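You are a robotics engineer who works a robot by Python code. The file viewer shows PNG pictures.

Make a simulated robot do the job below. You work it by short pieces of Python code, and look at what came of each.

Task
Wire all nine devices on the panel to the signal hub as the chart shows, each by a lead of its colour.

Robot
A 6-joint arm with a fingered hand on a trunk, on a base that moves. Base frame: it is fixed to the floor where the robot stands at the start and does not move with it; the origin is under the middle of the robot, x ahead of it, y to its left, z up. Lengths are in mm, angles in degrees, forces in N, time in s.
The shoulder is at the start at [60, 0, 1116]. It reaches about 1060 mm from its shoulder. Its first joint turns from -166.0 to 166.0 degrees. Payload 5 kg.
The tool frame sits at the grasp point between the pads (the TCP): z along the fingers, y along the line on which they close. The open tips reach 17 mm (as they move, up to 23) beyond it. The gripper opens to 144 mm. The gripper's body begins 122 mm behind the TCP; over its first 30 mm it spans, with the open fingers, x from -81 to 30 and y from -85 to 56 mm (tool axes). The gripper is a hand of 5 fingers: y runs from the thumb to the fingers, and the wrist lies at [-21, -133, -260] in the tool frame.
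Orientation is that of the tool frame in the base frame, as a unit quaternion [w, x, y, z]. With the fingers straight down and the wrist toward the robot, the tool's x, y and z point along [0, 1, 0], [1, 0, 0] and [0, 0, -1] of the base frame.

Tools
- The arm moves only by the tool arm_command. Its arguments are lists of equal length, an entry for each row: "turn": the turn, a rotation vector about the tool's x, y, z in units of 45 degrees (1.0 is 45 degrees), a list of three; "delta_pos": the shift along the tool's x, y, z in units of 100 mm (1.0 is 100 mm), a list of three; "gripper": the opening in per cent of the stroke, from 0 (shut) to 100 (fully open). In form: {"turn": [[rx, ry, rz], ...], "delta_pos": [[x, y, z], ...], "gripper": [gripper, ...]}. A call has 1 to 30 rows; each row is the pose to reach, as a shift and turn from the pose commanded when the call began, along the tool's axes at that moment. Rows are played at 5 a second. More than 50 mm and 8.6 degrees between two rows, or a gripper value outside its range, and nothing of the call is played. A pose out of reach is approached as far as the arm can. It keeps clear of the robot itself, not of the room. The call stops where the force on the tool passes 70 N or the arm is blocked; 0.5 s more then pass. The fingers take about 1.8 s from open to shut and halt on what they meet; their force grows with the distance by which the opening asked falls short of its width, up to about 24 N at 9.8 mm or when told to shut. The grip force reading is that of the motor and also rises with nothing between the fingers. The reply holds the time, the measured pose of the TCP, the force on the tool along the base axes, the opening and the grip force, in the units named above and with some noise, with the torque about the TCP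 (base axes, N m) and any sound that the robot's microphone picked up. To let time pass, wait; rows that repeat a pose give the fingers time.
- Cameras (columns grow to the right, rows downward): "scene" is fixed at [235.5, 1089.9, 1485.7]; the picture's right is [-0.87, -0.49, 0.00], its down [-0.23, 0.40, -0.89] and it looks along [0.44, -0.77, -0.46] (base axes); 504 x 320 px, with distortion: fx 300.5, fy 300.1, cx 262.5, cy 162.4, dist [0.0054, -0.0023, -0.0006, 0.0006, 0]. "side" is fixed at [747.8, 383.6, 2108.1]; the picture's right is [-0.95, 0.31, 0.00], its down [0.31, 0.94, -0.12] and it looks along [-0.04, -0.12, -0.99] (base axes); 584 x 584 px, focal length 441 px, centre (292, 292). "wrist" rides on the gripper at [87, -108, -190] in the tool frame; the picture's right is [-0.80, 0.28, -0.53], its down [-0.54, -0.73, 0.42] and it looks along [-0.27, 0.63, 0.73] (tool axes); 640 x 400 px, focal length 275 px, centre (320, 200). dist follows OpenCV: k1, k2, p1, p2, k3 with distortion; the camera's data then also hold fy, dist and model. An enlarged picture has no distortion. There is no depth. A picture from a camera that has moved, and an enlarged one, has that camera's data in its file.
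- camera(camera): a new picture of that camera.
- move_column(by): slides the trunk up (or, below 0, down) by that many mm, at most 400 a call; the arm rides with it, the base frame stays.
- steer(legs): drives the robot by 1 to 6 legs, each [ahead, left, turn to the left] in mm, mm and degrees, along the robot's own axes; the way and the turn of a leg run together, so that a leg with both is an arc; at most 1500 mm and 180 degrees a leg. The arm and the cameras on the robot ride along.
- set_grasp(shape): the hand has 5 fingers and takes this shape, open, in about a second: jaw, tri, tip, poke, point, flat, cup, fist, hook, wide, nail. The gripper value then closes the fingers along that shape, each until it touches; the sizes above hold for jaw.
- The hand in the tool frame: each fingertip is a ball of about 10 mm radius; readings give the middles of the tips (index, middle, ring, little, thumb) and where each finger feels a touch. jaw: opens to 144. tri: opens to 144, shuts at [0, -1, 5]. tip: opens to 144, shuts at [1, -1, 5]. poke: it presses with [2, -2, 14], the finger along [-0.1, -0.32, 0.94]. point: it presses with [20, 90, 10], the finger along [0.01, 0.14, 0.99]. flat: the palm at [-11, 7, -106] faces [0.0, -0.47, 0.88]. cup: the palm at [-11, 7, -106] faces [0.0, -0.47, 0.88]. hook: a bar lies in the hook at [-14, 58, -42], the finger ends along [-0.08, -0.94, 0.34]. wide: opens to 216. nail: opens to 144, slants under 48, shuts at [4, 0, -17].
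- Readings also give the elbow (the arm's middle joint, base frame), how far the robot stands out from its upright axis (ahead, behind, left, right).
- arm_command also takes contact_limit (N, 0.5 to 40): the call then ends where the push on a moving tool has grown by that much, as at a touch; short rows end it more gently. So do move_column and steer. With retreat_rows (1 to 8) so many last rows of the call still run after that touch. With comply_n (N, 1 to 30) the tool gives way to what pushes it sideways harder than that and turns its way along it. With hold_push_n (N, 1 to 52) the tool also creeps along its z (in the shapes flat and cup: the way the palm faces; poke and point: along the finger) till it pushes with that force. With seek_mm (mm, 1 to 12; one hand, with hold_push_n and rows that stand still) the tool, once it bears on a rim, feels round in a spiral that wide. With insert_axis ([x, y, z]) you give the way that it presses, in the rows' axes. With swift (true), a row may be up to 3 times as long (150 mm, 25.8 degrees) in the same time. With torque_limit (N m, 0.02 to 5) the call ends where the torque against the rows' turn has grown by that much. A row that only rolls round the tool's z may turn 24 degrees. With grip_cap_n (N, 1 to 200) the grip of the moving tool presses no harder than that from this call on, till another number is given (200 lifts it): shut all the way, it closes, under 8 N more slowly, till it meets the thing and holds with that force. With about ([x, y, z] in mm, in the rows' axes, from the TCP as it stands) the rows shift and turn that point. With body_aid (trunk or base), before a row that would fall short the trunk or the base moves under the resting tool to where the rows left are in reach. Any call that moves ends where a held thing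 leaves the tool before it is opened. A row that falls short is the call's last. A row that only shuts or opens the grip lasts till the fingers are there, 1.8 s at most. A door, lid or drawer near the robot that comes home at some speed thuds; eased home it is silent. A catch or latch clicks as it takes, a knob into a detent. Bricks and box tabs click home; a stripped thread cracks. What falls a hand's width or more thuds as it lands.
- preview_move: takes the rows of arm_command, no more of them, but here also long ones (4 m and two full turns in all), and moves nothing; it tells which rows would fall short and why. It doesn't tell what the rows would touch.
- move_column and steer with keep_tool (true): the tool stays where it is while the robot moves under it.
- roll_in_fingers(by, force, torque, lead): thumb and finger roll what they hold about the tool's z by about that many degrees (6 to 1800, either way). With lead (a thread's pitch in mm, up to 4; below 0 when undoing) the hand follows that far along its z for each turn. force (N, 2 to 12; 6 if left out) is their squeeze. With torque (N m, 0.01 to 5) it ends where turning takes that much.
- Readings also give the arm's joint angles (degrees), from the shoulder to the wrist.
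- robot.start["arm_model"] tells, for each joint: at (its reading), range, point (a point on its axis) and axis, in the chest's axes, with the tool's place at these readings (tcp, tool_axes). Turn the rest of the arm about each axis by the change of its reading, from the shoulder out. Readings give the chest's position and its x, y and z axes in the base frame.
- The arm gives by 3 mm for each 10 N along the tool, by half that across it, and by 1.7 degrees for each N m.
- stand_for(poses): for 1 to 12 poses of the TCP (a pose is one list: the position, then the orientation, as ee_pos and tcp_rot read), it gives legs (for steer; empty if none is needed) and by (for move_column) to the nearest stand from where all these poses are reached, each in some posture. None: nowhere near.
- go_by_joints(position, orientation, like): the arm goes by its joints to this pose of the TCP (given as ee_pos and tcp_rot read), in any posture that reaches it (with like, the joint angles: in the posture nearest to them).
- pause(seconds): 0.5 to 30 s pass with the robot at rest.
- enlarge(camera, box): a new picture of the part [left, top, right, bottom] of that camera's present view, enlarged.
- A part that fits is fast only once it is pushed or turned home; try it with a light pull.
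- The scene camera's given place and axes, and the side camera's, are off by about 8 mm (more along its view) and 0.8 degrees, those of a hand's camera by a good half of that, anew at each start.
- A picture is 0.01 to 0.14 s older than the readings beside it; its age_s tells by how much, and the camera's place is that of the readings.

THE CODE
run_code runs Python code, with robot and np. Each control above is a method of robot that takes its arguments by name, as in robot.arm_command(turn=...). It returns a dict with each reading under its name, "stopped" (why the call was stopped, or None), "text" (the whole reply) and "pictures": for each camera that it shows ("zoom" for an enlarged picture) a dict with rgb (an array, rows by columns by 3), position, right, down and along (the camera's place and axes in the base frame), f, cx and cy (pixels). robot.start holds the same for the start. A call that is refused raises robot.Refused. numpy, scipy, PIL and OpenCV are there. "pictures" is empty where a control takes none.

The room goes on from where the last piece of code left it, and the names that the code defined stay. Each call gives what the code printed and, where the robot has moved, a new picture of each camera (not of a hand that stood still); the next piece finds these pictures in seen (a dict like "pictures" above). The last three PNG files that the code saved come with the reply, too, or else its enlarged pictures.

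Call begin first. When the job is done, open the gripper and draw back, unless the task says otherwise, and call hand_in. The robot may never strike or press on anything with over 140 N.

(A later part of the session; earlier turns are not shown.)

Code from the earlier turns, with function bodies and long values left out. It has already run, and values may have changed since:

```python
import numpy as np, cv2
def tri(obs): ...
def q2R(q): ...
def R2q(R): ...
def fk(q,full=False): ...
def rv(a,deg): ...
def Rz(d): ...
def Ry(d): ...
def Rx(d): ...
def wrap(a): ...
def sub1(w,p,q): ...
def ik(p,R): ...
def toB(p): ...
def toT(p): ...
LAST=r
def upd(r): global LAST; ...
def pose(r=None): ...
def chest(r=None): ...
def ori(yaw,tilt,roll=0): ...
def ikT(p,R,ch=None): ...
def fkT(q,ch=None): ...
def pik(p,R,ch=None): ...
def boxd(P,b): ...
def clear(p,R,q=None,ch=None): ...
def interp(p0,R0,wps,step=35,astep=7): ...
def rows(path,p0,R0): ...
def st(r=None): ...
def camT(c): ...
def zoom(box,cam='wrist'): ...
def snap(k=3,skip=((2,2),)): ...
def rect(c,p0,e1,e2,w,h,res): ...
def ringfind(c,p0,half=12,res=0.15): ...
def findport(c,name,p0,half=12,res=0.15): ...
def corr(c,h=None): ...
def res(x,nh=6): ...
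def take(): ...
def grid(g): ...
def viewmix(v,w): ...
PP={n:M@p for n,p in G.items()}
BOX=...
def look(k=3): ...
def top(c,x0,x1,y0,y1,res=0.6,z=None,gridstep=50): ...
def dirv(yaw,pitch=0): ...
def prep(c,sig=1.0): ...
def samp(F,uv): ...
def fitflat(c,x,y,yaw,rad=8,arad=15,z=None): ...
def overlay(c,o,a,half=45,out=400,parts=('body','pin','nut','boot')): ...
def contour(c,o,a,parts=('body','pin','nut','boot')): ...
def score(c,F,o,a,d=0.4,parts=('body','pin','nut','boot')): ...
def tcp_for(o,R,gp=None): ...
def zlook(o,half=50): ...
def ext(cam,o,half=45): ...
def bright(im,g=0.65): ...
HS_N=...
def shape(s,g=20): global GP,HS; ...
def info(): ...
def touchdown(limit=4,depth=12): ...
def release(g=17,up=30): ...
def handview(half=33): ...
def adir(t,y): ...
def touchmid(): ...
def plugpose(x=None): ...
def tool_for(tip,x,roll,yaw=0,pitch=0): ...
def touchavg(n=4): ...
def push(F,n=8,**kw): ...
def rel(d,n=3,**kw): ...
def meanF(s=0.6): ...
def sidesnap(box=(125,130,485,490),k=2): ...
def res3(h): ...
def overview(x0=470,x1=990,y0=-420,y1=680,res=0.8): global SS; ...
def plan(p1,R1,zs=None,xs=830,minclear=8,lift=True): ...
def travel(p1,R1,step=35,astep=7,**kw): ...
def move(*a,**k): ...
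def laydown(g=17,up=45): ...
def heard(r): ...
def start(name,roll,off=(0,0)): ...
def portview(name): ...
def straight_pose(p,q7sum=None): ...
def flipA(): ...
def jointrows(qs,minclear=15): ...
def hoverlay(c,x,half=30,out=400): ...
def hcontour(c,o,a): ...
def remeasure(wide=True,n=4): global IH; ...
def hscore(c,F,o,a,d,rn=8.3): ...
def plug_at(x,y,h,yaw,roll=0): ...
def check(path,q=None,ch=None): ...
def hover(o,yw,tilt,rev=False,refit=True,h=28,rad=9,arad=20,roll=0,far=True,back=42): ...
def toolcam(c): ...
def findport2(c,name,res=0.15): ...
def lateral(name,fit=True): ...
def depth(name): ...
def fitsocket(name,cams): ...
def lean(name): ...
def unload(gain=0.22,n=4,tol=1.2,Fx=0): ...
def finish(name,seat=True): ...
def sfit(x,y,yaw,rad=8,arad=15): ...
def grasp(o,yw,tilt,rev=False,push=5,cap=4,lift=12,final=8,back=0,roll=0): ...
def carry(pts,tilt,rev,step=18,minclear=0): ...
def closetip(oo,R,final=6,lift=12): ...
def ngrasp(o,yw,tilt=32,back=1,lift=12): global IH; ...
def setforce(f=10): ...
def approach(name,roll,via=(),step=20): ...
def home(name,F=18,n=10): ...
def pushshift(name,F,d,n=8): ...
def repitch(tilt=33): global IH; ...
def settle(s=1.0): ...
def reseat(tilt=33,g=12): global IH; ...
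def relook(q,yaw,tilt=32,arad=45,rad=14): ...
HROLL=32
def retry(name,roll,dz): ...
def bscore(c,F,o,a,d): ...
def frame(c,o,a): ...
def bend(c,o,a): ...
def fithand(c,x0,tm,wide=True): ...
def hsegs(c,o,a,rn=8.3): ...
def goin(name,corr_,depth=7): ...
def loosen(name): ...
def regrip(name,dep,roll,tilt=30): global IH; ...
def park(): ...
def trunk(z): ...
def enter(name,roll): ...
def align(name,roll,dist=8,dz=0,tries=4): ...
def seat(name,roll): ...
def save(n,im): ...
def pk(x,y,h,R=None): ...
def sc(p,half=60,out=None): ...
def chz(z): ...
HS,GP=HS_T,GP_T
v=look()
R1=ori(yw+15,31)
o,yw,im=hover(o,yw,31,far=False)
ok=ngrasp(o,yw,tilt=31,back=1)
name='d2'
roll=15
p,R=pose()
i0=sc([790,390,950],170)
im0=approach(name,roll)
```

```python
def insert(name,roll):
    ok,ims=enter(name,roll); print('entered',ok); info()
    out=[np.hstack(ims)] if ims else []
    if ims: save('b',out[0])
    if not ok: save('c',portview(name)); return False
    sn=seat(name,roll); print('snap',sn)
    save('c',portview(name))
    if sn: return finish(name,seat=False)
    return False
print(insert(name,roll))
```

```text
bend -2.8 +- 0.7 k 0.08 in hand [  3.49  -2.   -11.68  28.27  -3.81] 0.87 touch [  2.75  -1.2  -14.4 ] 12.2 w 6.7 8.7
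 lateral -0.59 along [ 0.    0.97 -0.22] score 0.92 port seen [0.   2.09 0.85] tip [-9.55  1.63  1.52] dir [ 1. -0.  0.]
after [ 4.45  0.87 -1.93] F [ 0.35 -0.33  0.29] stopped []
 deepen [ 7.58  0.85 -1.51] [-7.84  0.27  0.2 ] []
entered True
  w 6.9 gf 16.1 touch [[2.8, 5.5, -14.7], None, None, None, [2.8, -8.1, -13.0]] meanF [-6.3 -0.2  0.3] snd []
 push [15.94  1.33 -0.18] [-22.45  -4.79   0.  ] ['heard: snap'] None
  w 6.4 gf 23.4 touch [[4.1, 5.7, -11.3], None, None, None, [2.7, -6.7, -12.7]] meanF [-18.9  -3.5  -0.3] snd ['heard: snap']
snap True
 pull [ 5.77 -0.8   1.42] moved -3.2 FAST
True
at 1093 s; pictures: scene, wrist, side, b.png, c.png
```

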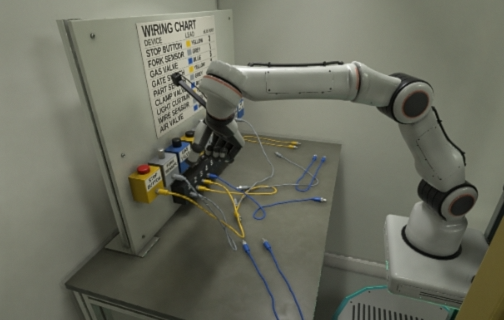

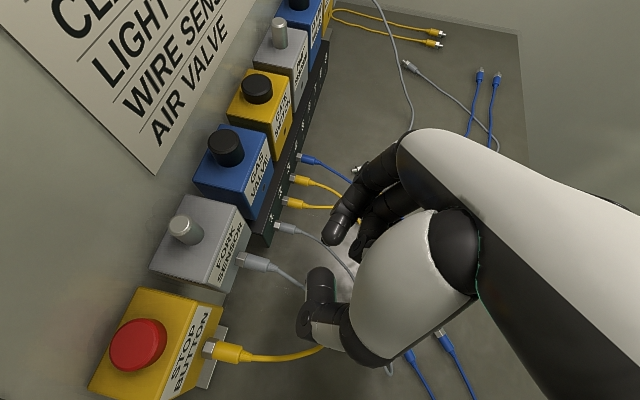

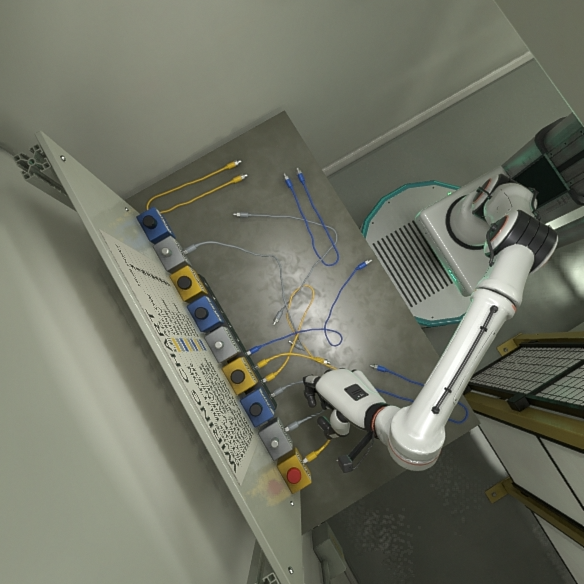

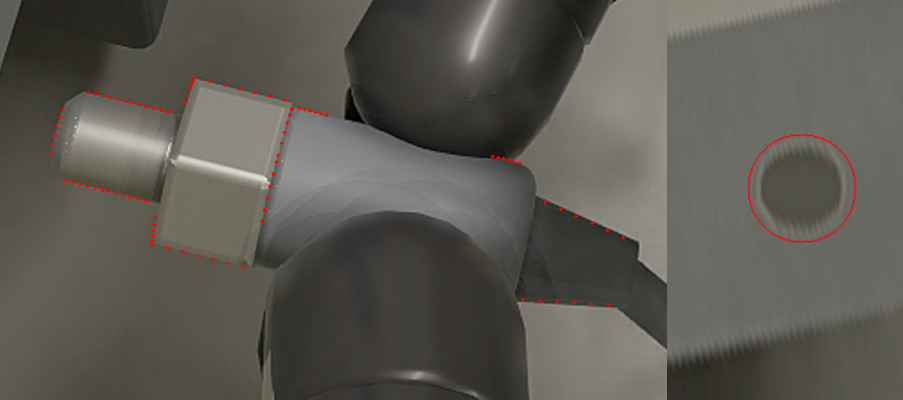

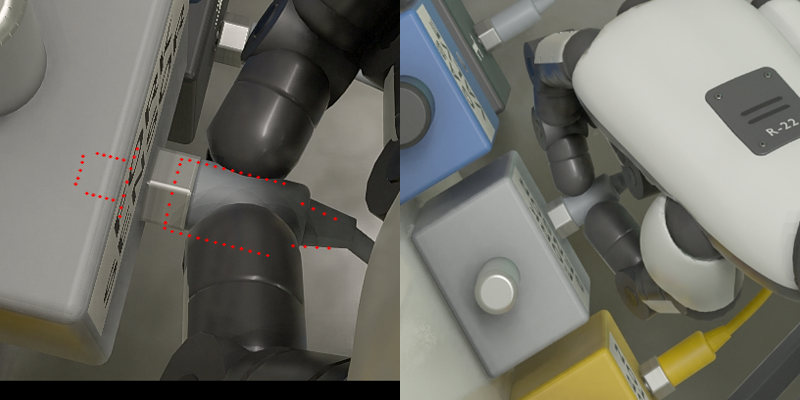

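```python
p,R=pose(); move([(p+[-70,0,10],R)],step=25)
travel([680,290,1030],ori(80,10)); v=look()
save('a',top(v,560,820,250,520,0.4)); save('b',sc([690,400,880],80))
```

```text
at 1100 s; pictures: scene, wrist, side, a.png, b.png
```

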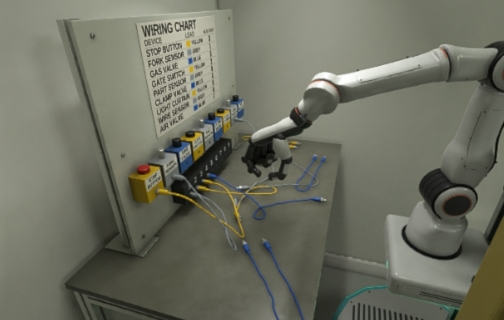

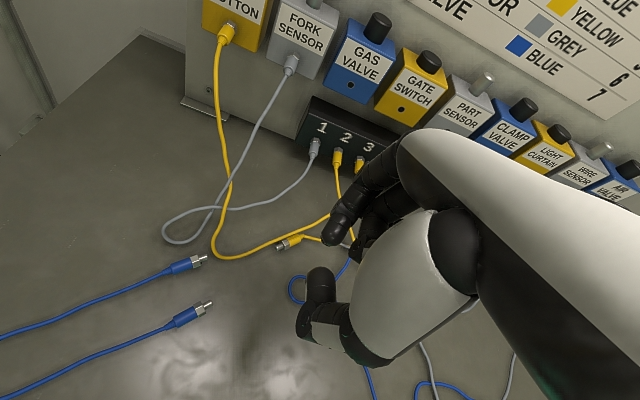

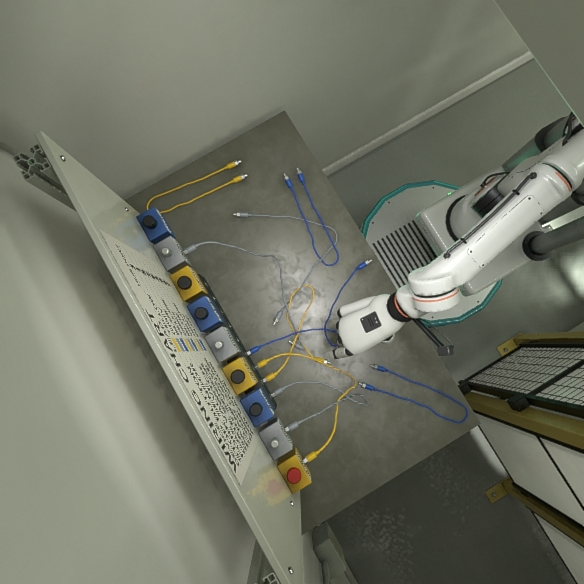

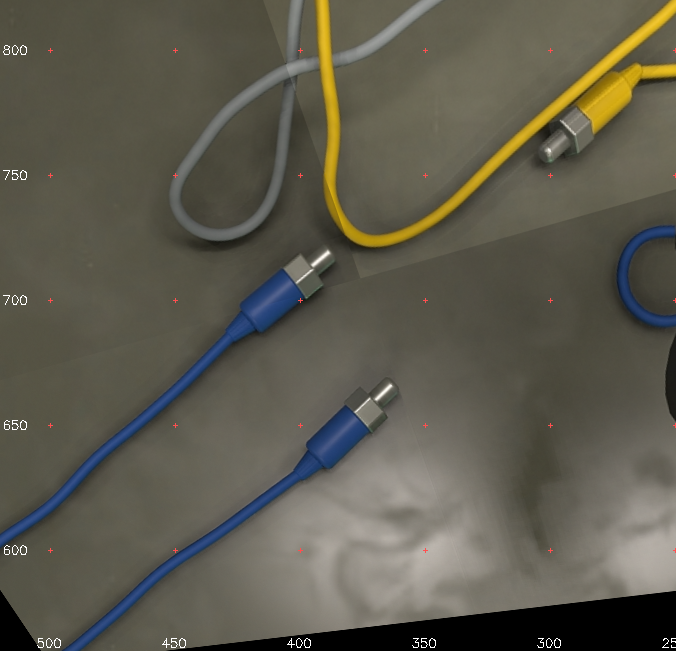

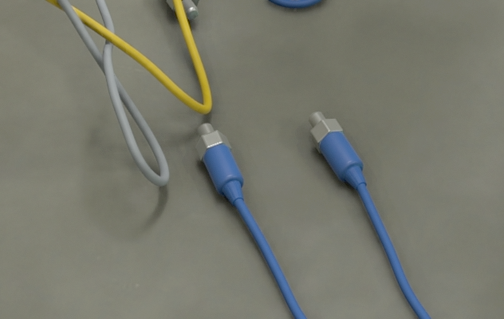

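```python
o,yw,_=fitflat(v,645,385,-47,6,15); print(o,yw)
for dyaw in (0,10):
  R=ori(yw+dyaw,31)
  for z in (1000,1060,1115): print(dyaw,z,pik(tcp_for(o,R),R,ch=chz(z)), pik(tcp_for(o-dirv(yw)*42+[0,0,55],R),R,ch=chz(z))[:1])
```

```text
[644.77 385.63 867.5 ] -45.95392493709871
0 1000 [([-42, 40, 82, -68, 121, 153], 19), ([-42, 40, 82, -165, -121, 56], -1)] [([-46, 36, 80, -72, 132, 146], 26)]
0 1060 [([-42, 45, 82, -63, 113, 159], 13), ([-42, 45, 82, -169, -113, 54], -5)] [([-46, 40, 82, -66, 122, 155], 17)]
0 1115 [([-42, 50, 82, -60, 107, 165], 7), ([-42, 50, 82, -172, -107, 53], -8)] [([-46, 45, 83, -62, 115, 161], 11)]
10 1000 [([-44, 36, 89, -68, 112, 153], 19), ([-44, 36, 89, -174, -112, 46], -10)] [([-48, 32, 86, -72, 123, 147], 25)]
10 1060 [([-44, 41, 89, -64, 105, 159], 13), ([-44, 41, 89, -178, -105, 46], -14)] [([-48, 36, 89, -66, 114, 155], 17)]
10 1115 [([-44, 47, 89, -62, 99, 165], 7), ([-44, 47, 89, 179, -99, 46], -15)] [([-48, 41, 89, -63, 107, 161], 11)]
at 1100 s; pictures: none, as the robot has not moved
```

```python
travel([640,380,990],ori(10,25))
o,yw,im=hover(o,yw,31)
save('b',im); st()
ok=ngrasp(o,yw,tilt=31,back=1); print(ok)
if ok:
    print(setforce()); save('a',remeasure(n=3))
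```

```text
fit [644.23 384.69 867.5 ] -48.4 1.02
t 1109.3 p [620.8 411.1 877.4] F [0.2 0.4 0.5] w 22.0 gf 0.1 q [-46, 38, 0, 81, -69, 127, 151]
pinch centre [643.67 386.61 873.09] err [-0.81  0.86] [None, None, None, None, [-1.0, -49.1, -13.4]]
  w 4.9 gf 19.8 touch [[3.4, 5.3, -14.6], None, None, None, [2.6, -8.0, -13.7]] meanF [ 0.2  0.1 -0.3] snd []
True
10.7
  bend -3.4 +- 0.7 k 0.68 in hand [  2.84  -1.97 -12.3   27.95  -1.6 ] 0.97 touch [  3.25  -1.5  -14.3 ] 13.8 w 5.2 10.2
at 1124 s; pictures: scene, wrist, side, b.png, a.png
```

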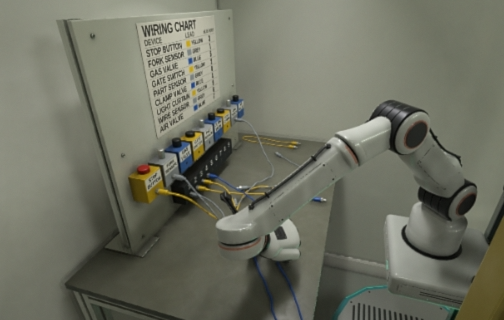

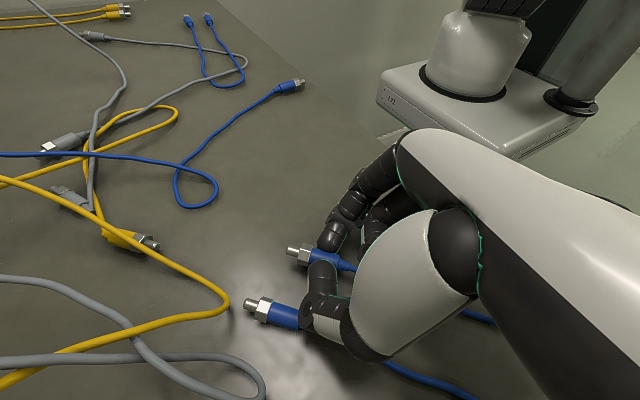

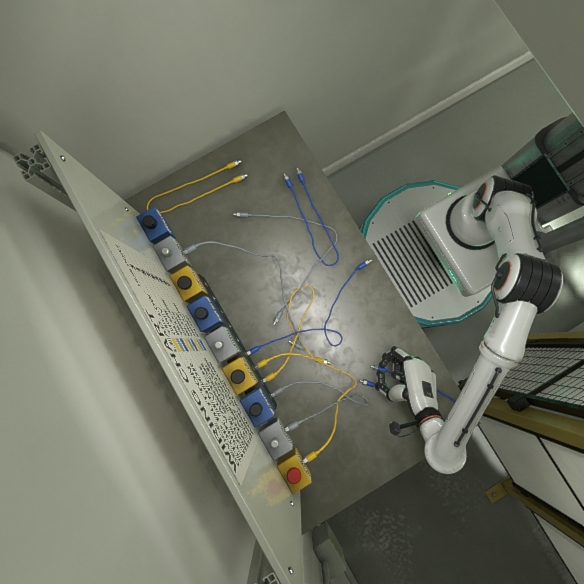

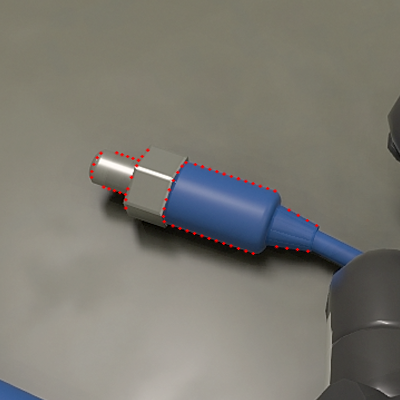

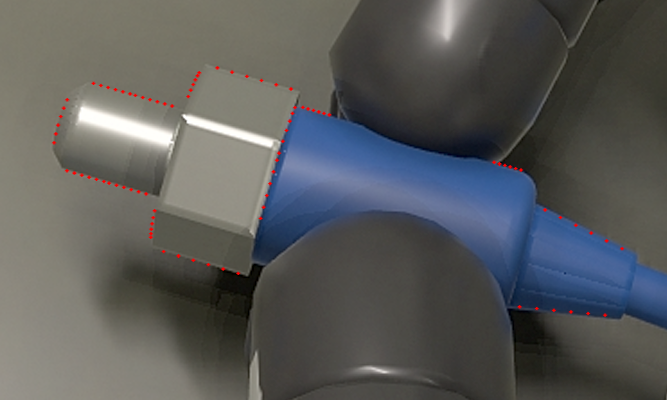

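```python
name='h5'; roll=HROLL; yp=PP[name][1]
p,R=pose()
move([(p+[0,0,45],R),plug_at(630,380,150,-20,5),plug_at(650,300,260,0,10),plug_at(730,180,250,0,20)],step=18,minclear=0); settle(0.5); info(); st()
i0=sc([700,330,920],220)
move([plug_at(810,yp-17,170,-5,roll),plug_at(820,yp-17,115,-5,roll)],step=18,minclear=0); settle(0.5); info(); st()
save('b',np.vstack([i0,sc([700,330,920],220)]))
```

```text
w 4.9 gf 10.1 touch [[3.7, 5.3, -13.6], None, None, None, [1.7, -8.9, -13.5]] meanF [-0.2  0.3 -0.1] snd []
t 1130.0 p [ 730.7  179.4 1100.4] F [ 1.3 -0.2  0.4] w 4.9 gf 10.1 q [-10, -4, 0, 100, -48, 80, 98]
  w 4.9 gf 9.2 touch [[4.4, 4.4, -14.3], None, None, None, [1.9, -7.9, -13.4]] meanF [-0.   0.1 -0.8] snd []
t 1134.0 p [823.7 112.3 961.7] F [-0.1  0.4 -1.1] w 4.9 gf 9.2 q [4, 14, 0, 97, -26, 56, 99]
at 1134 s; pictures: scene, wrist, side, b.png
```

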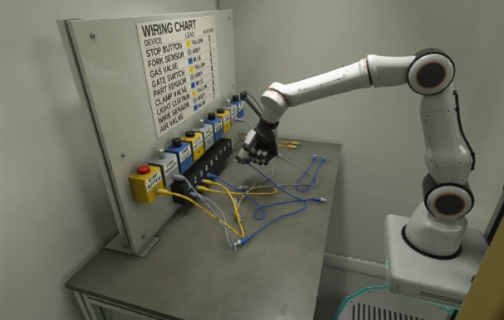

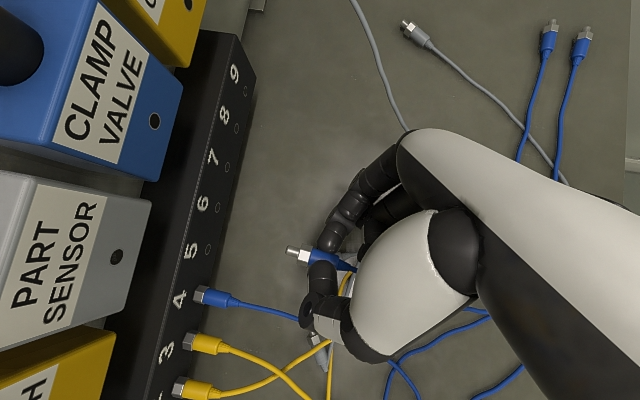

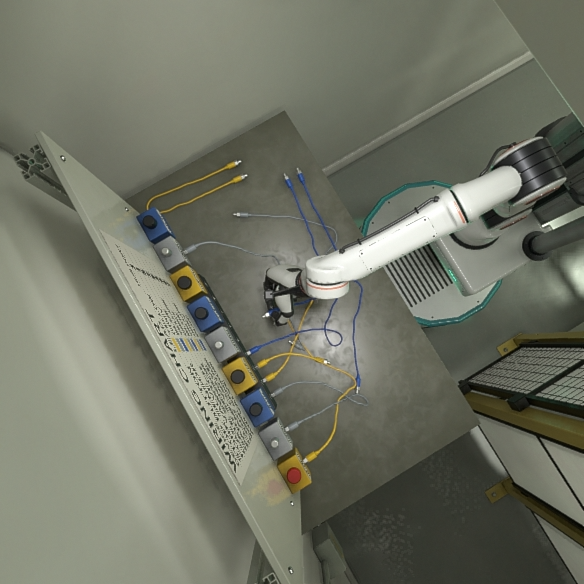

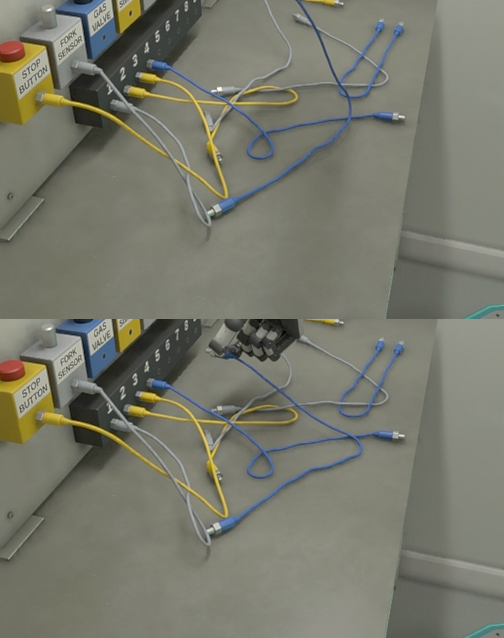

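```python
ims=[]
for P in [(720,50,200,0,25),(660,-30,230,0,20),(630,-80,230,0,20)]:
    move([plug_at(*P)],step=18,minclear=0); settle(0.5); info(); ims.append(sc([660,280,920],200))
save('b',np.vstack(ims))
```

```text
w 4.9 gf 10.2 touch [[4.4, 4.9, -13.9], None, None, None, [1.8, -8.2, -14.4]] meanF [ 0.2  0.1 -0.4] snd []
  w 4.9 gf 9.6 touch [[4.5, 4.5, -13.7], None, None, None, [1.5, -7.6, -13.8]] meanF [-0.2  0.1 -0.1] snd []
  w 4.8 gf 10.0 touch [[4.5, 4.0, -11.7], None, None, None, [2.5, -8.8, -14.0]] meanF [ 0.4  0.5 -0.6] snd []
at 1142 s; pictures: scene, wrist, side, b.png
```

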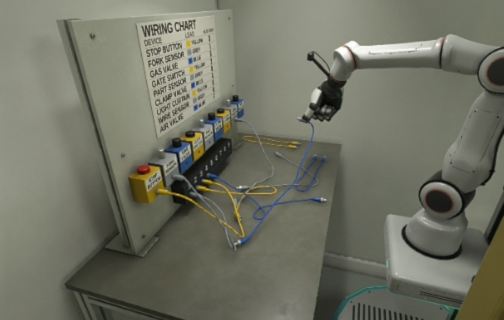

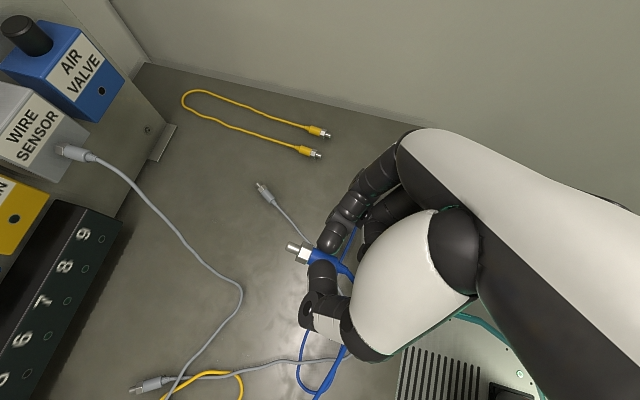

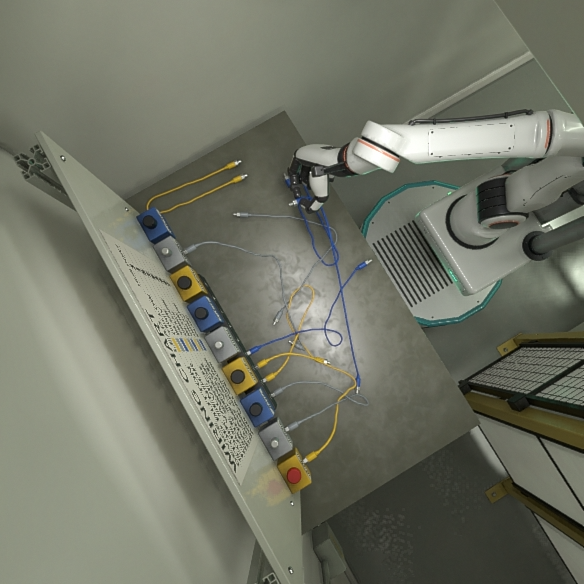

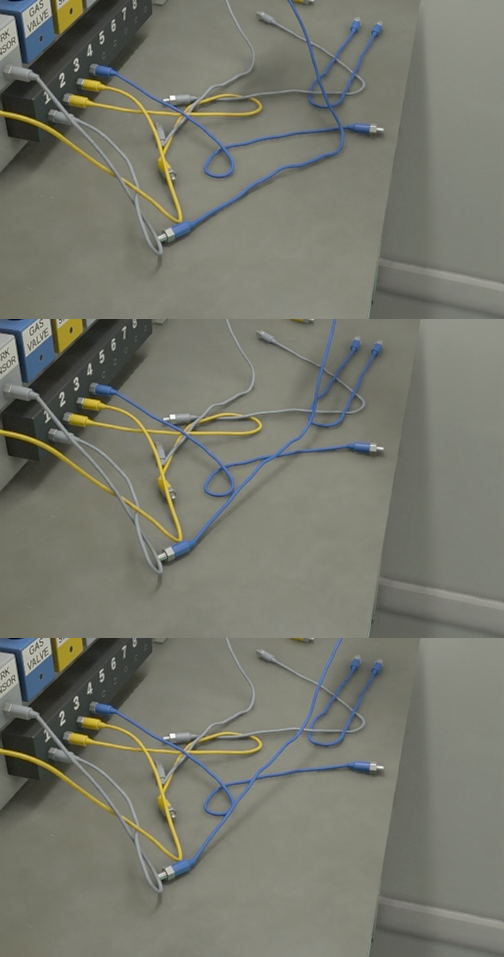

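```python
move([plug_at(700,30,200,0,25),plug_at(800,yp-17,150,-5,roll),plug_at(810,yp-17,120,-5,roll)],step=18,minclear=0); settle(0.6); info()
save('a',remeasure(n=3))
```

```text
w 4.8 gf 10.1 touch [[3.3, 4.0, -11.3], None, None, None, [2.7, -7.7, -12.9]] meanF [-0.1  0.  -0. ] snd []
  bend -30.4 +- 24.7 k 0.05 in hand [ -3.37  -3.12 -16.59  45.88   7.85] 0.67 touch [  3.55  -1.45 -12.45] 12.9 w 4.8 9.2
at 1149 s; pictures: scene, wrist, side, a.png
```

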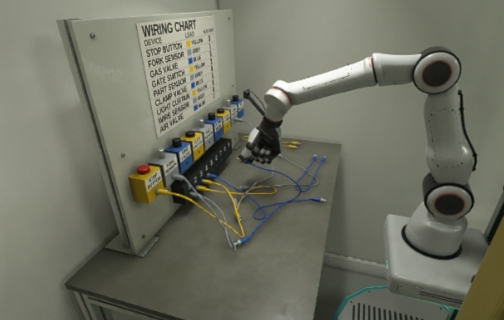

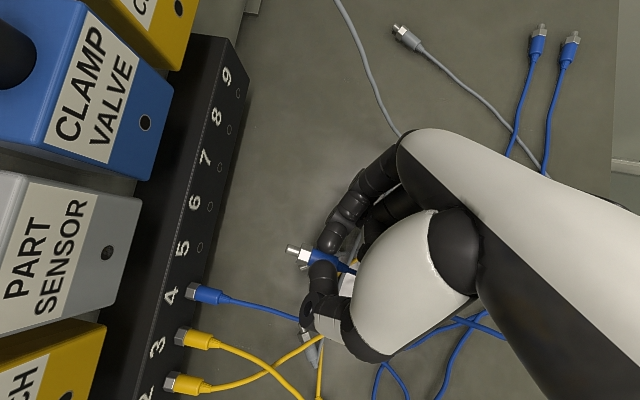

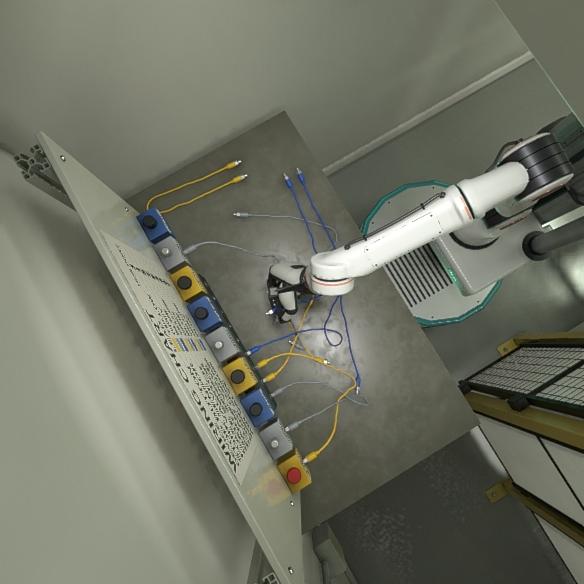

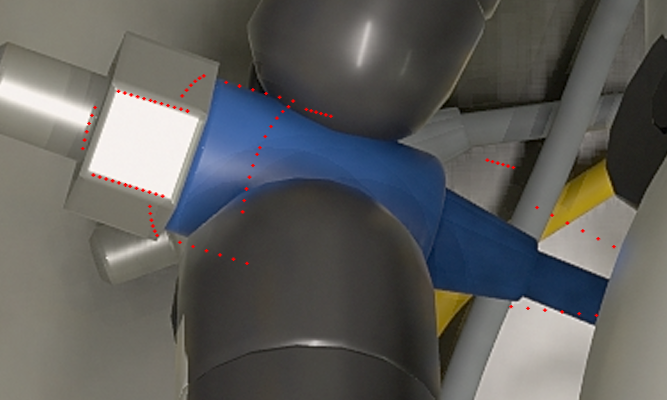

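```python
T=touchavg(3); tm=T.mean(0); c=handview(); res=[]
for t0 in (5,15,25):
    x,s_=fithand(c,np.array([3.,-1.8,-11.5,t0,0.]),tm,wide=True); res.append((s_,x)); print(x,s_)
IH=max(res,key=lambda r:r[0])[1]; save('a',hoverlay(c,IH,out=667))
```

```text
  bend 14.3 +- 46.2 k 0.07 [ -4.04  -2.36 -16.01  43.34   5.87] 0.6588557507786603
  bend 4.9 +- 0.8 k 0.64 [ 2.56 -1.87 -9.98 19.08 -2.78] 0.9232242816495312
  bend 14.3 +- 46.2 k 0.07 [ -4.04  -2.36 -16.01  43.34   5.87] 0.6588557507786603
at 1151 s; pictures: scene, wrist, side, a.png
```

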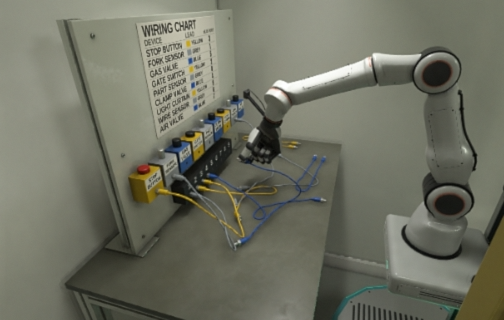

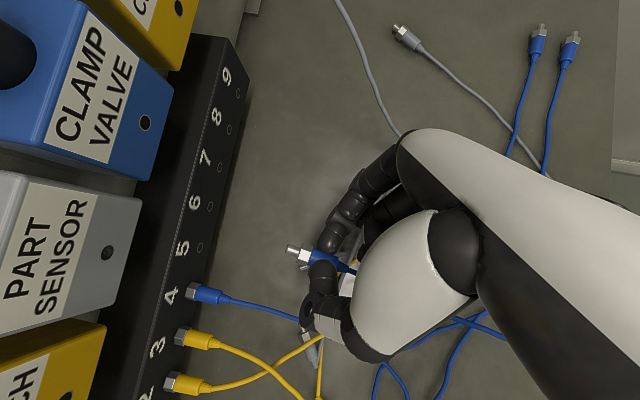

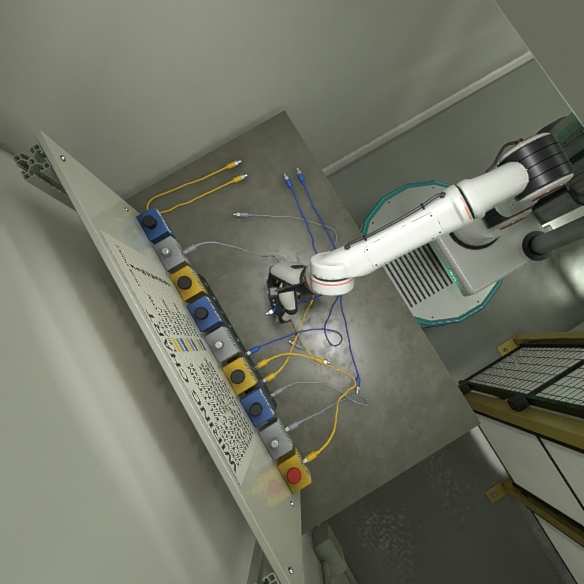

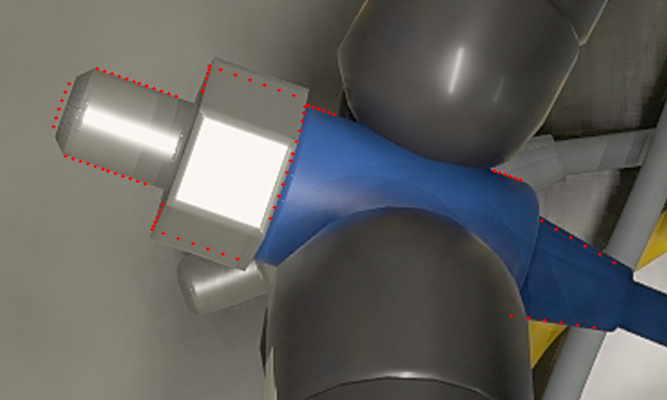

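```python
for rl in (20,26,32,38):
    for t in (19,22,25,28):
        x=IH.copy(); x[3]=t
        p_,R_=tool_for(PP['h5']+[13,0,0],x,rl); P=HS[:,:3]@R_.T+p_
        out=[]
        for k in ('dev','knob4','knob5','knob6','table','hub'):
            d=boxd(P,BOX[k])-HS[:,3]; out.append((k,round(float(d.min()),1),int(d.argmin())))
        print(rl,t,out)
print(HS_N.round())
```

```text
20 19 [('dev', 18.1, 5), ('knob4', 31.3, 18), ('knob5', 16.8, 18), ('knob6', 70.7, 14), ('table', 55.2, 0), ('hub', 6.9, 3)]
20 22 [('dev', 23.1, 5), ('knob4', 33.2, 18), ('knob5', 21.9, 18), ('knob6', 78.0, 14), ('table', 55.0, 0), ('hub', 7.5, 3)]
20 25 [('dev', 27.3, 4), ('knob4', 36.6, 18), ('knob5', 28.7, 18), ('knob6', 84.1, 12), ('table', 54.7, 0), ('hub', 8.1, 3)]
20 28 [('dev', 29.7, 4), ('knob4', 41.1, 18), ('knob5', 36.5, 18), ('knob6', 90.0, 12), ('table', 54.5, 0), ('hub', 8.7, 3)]
26 19 [('dev', 18.1, 5), ('knob4', 48.5, 18), ('knob5', 8.7, 18), ('knob6', 63.0, 18), ('table', 50.1, 0), ('hub', 6.9, 3)]
26 22 [('dev', 22.5, 4), ('knob4', 50.0, 18), ('knob5', 14.8, 18), ('knob6', 65.0, 18), ('table', 49.9, 0), ('hub', 7.5, 3)]
26 25 [('dev', 24.8, 4), ('knob4', 52.6, 18), ('knob5', 22.4, 18), ('knob6', 68.3, 18), ('table', 49.7, 0), ('hub', 8.1, 3)]
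26 28 [('dev', 27.2, 4), ('knob4', 56.1, 18), ('knob5', 30.9, 18), ('knob6', 72.7, 18), ('table', 49.5, 0), ('hub', 8.7, 3)]
32 19 [('dev', 18.1, 5), ('knob4', 67.8, 18), ('knob5', 9.0, 18), ('knob6', 41.0, 18), ('table', 45.2, 0), ('hub', 6.9, 3)]
32 22 [('dev', 20.6, 4), ('knob4', 69.1, 18), ('knob5', 15.1, 18), ('knob6', 43.6, 18), ('table', 45.0, 0), ('hub', 7.5, 3)]
32 25 [('dev', 23.0, 4), ('knob4', 71.1, 18), ('knob5', 22.6, 18), ('knob6', 47.7, 18), ('table', 44.8, 0), ('hub', 8.1, 3)]
32 28 [('dev', 25.4, 4), ('knob4', 73.8, 18), ('knob5', 30.9, 18), ('knob6', 53.2, 18), ('table', 44.6, 0), ('hub', 8.7, 3)]
38 19 [('dev', 17.0, 4), ('knob4', 88.0, 18), ('knob5', 18.7, 18), ('knob6', 20.2, 18), ('table', 40.4, 0), ('hub', 6.9, 3)]
38 22 [('dev', 19.3, 4), ('knob4', 89.1, 18), ('knob5', 23.6, 18), ('knob6', 23.8, 18), ('table', 40.2, 0), ('hub', 7.5, 3)]
38 25 [('dev', 21.7, 4), ('knob4', 90.7, 18), ('knob5', 29.8, 18), ('knob6', 29.3, 18), ('table', 40.0, 0), ('hub', 8.1, 3)]
38 28 [('dev', 24.1, 4), ('knob4', 92.9, 18), ('knob5', 37.0, 18), ('knob6', 36.2, 18), ('table', 39.8, 0), ('hub', 8.7, 3)]
[[   3.   45.  -24.   12.]
 [   5.   62.  -62.   13.]
 [   8.   45. -105.   16.]
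 [   3.  -48.  -22.   13.]
 [   8.  -60.  -60.   17.]
 [  10.  -45. -110.   24.]
 [ -15.   45.  -55.   13.]
 [ -13.   12.  -45.   12.]
 [ -42.   45.  -62.   13.]
 [ -36.    8.  -55.   12.]
 [ -68.   40.  -70.   13.]
 [ -58.    5.  -65.   12.]
 [  -5.   20. -125.   35.]
 [ -45.   20. -125.   35.]
 [ -20.  -30. -155.   48.]
 [ -21.  -70. -178.   45.]
 [ -21. -100. -218.   55.]
 [ -21. -133. -260.   68.]
 [  90. -116. -199.   24.]]
at 1151 s; pictures: none, as the robot has not moved
```

```python
roll=35
def remeasure(wide=True,n=4):
    global IH
    T=touchavg(n)
    if T is None: raise RuntimeError('no plug in the fingers')
    tm=T.mean(0)
    c=handview(); x,s_=fithand(c,IH,tm,wide=wide)
    if s_<0.78 or abs(x[3]-IH[3])>10:
        for x0,w in ((IH,False),(IH+[0,0,0,-6,0],False),(IH+[0,0,0,6,0],False),(IH+[0,0,0,-13,0],False)):
            x2,s2=fithand(c,x0,tm,wide=w)
            if s2>s_: x,s_=x2,s2
    IH=x; print('in hand',IH,round(s_,2),'touch',tm,round(T[0,1]-T[1,1],1),'w',LAST['gripper_width'],LAST['gripper_force'])
    return hoverlay(c,IH,out=667)
im0=approach(name,roll); save('a',im0); save('c',portview(name))
```

```text
bend 6.2 +- 1.0 k 0.62 in hand [  2.51  -1.86 -10.16  18.16  -3.34] 0.99 touch [  2.8  -1.4 -12.5] 13.0 w 4.7 9.6
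at 1154 s; pictures: scene, wrist, side, a.png, c.png
```

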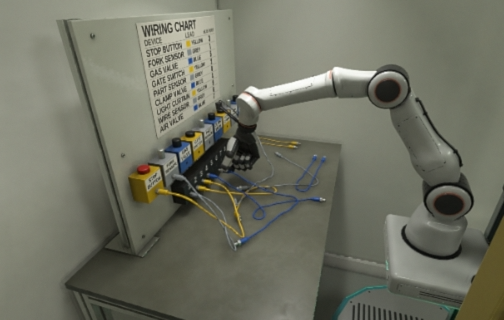

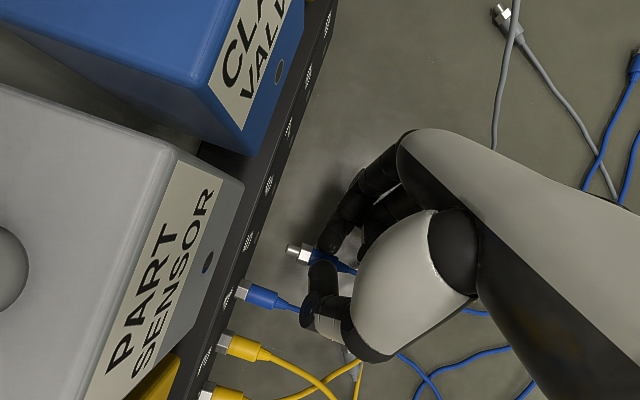

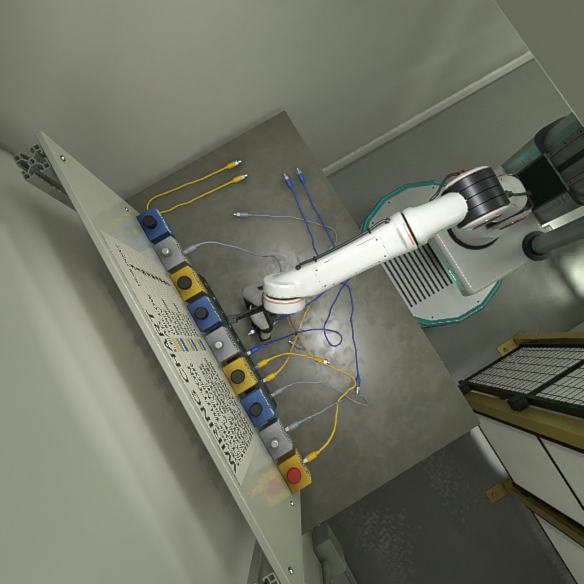

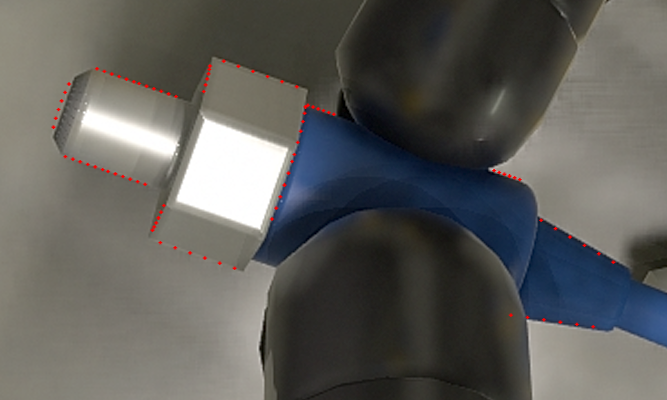

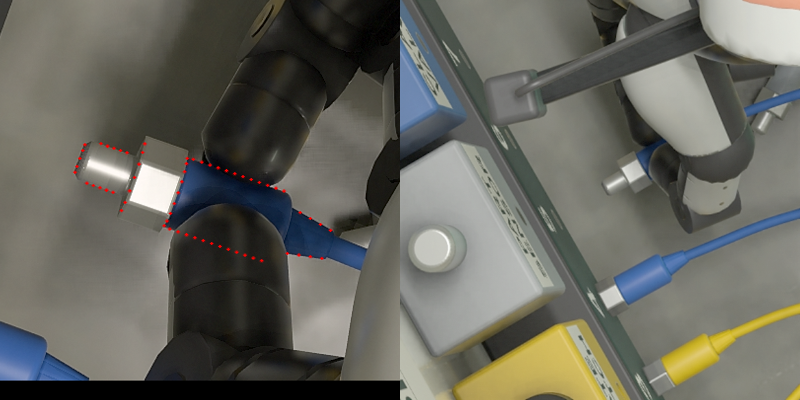

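```python
def enter(name,roll,dist=8):
    ims=[]
    for k,dz in enumerate((0,-1.6,1.6)):
        if k: rel([-7,0,0],2); setforce()
        cr,im=align(name,roll,dz=dz,dist=dist); d,F=goin(name,cr); ims=[im]
        if d>2.9: break
        if LAST['gripper_width']<2.5: print('grip too marginal'); return False,ims
    else: return False,ims
    for Fp in (9,13):
        if d>6.5: break
        p,R=pose(); n=6; sh=np.clip(F*[0,0.25,0.25],-0.8,0.8)
        r=upd(robot.arm_command(turn=[[0,0,0]]*n,delta_pos=[(R.T@sh/100).tolist()]*n,gripper=[0]*n,hold_push_n=Fp,insert_axis=(R.T@[1,0,0]).tolist(),grip_cap_n=16))
        d=depth(name)[0]; F=toT(r['mean force'])*0; print(' deepen',depth(name),toT(r['contact_force']),heard(r))
    return d>6.0,ims
ok,ims=enter(name,roll,dist=27); print(ok); info()
save('b',ims[0]); save('c',portview(name))
```

```text
bend 6.3 +- 0.9 k 0.65 in hand [  2.53  -1.9  -10.18  17.97  -3.39] 1.01 touch [  3.    -1.7  -12.25] 12.4 w 4.7 10.1
 lateral 0.33 along [-0.    0.99  0.14] score 0.66 port seen [ 0.    0.93 -3.1 ] tip [-28.1    1.04  -1.45] dir [1. 0. 0.]
after [ 5.27 -0.63  1.07] F [-0.27  0.94  0.69] stopped []
 deepen [ 6.85 -0.95 -0.95] [-7.79  0.05  0.4 ] []
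True
  w 3.7 gf 16.2 touch [[0.4, 5.5, -10.3], None, None, None, [2.6, -8.3, -10.1]] meanF [-6.4  0.8  0.5] snd []
at 1163 s; pictures: scene, wrist, side, b.png, c.png
```

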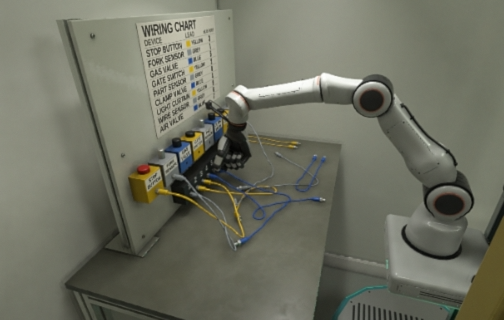

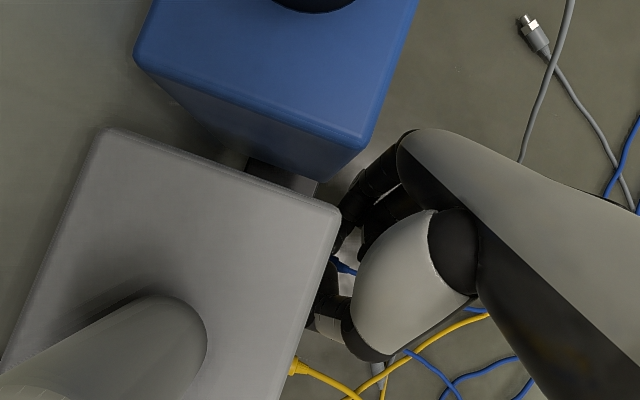

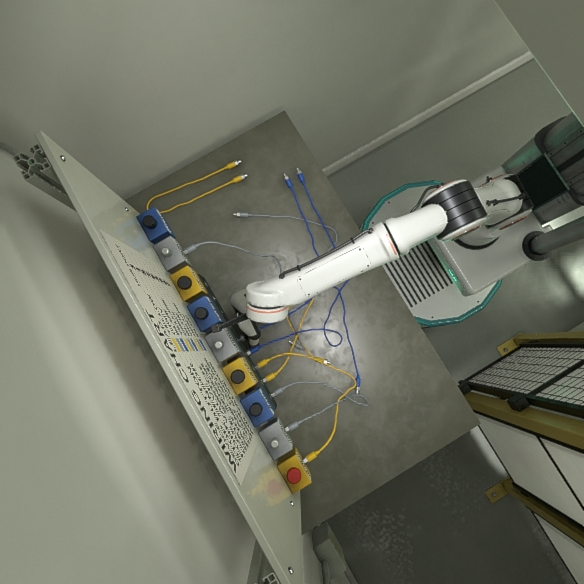

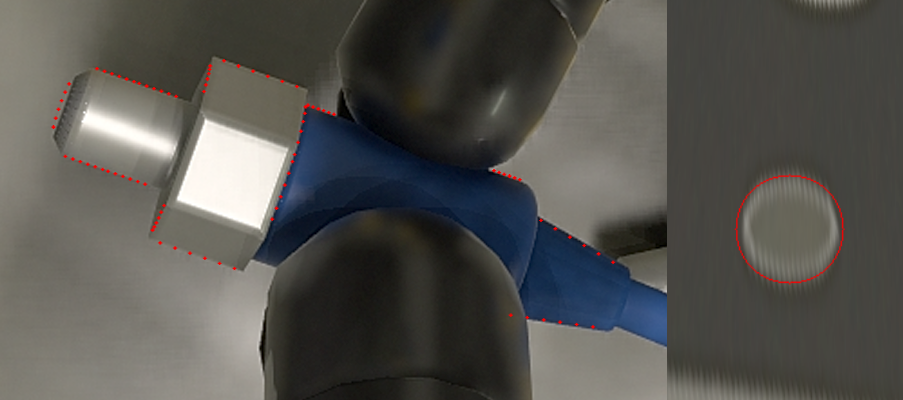

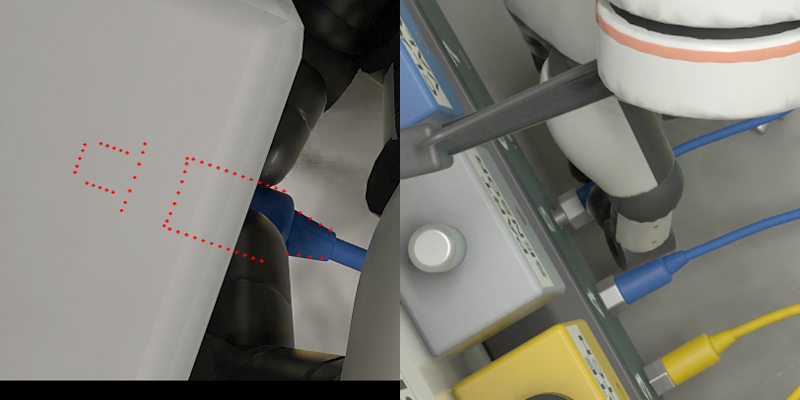

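```python
sn=seat(name,HROLL); print('snap',sn)
save('c',portview(name))
if sn: print(finish(name,seat=False))
```

```text
unloaded [-2.73 -0.18  0.47]
 regrip at [ 7.29 -0.33  0.37] None
 unloaded [0.24 0.39 0.1 ]
  w 8.9 gf 12.4 touch [[3.0, 5.9, -15.9], None, None, None, [4.3, -7.8, -16.4]] meanF [0.7 0.4 0.2] snd []
 push [16.11 -1.32  0.33] [-21.89   1.65  -0.1 ] ['heard: snap'] None
  w 9.5 gf 24.0 touch [[5.0, 6.9, -13.2], None, None, None, [2.2, -8.2, -15.3]] meanF [-19.8   0.6  -0.1] snd ['heard: snap']
snap True
 pull [ 3.53 -1.87 -1.02] moved -2.4 FAST
True
at 1187 s; pictures: scene, wrist, side, c.png
```

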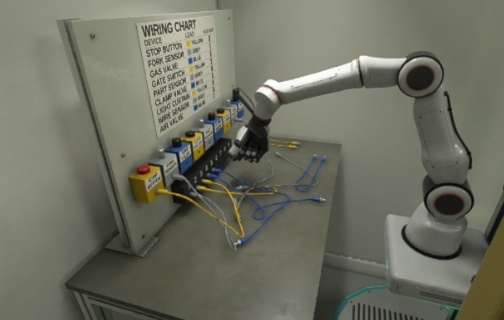

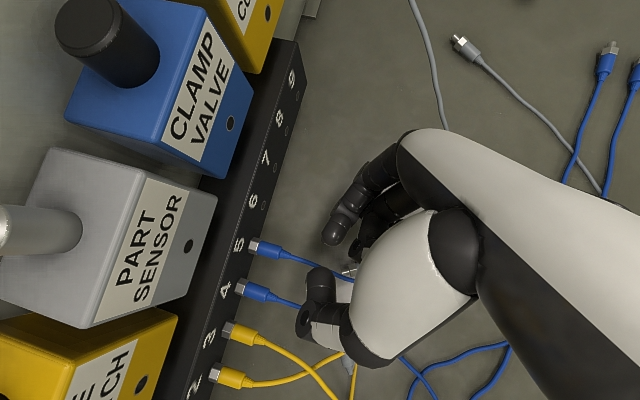

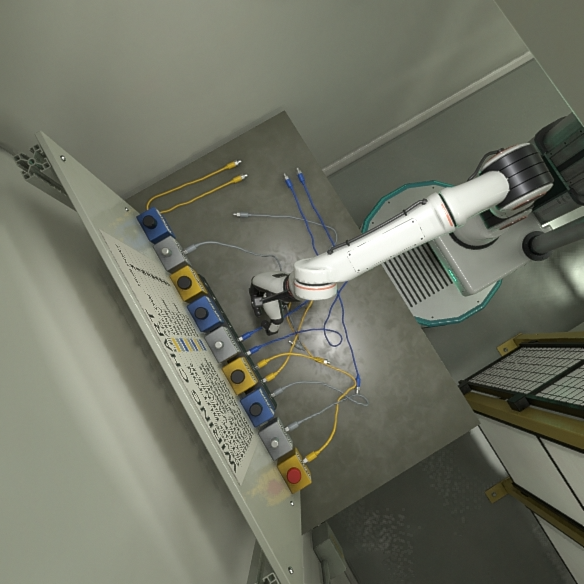

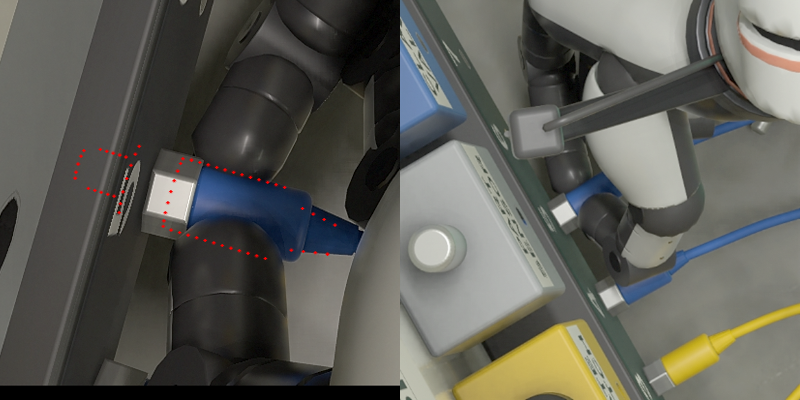

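```python
p,R=pose(); move([(p+[-60,0,30],R)],step=25)
park()
save('a',overview(480,960,-250,520,0.65))
save('b',sc([760,250,890],150))
```

```text
at 1194 s; pictures: scene, wrist, side, a.png, b.png
```

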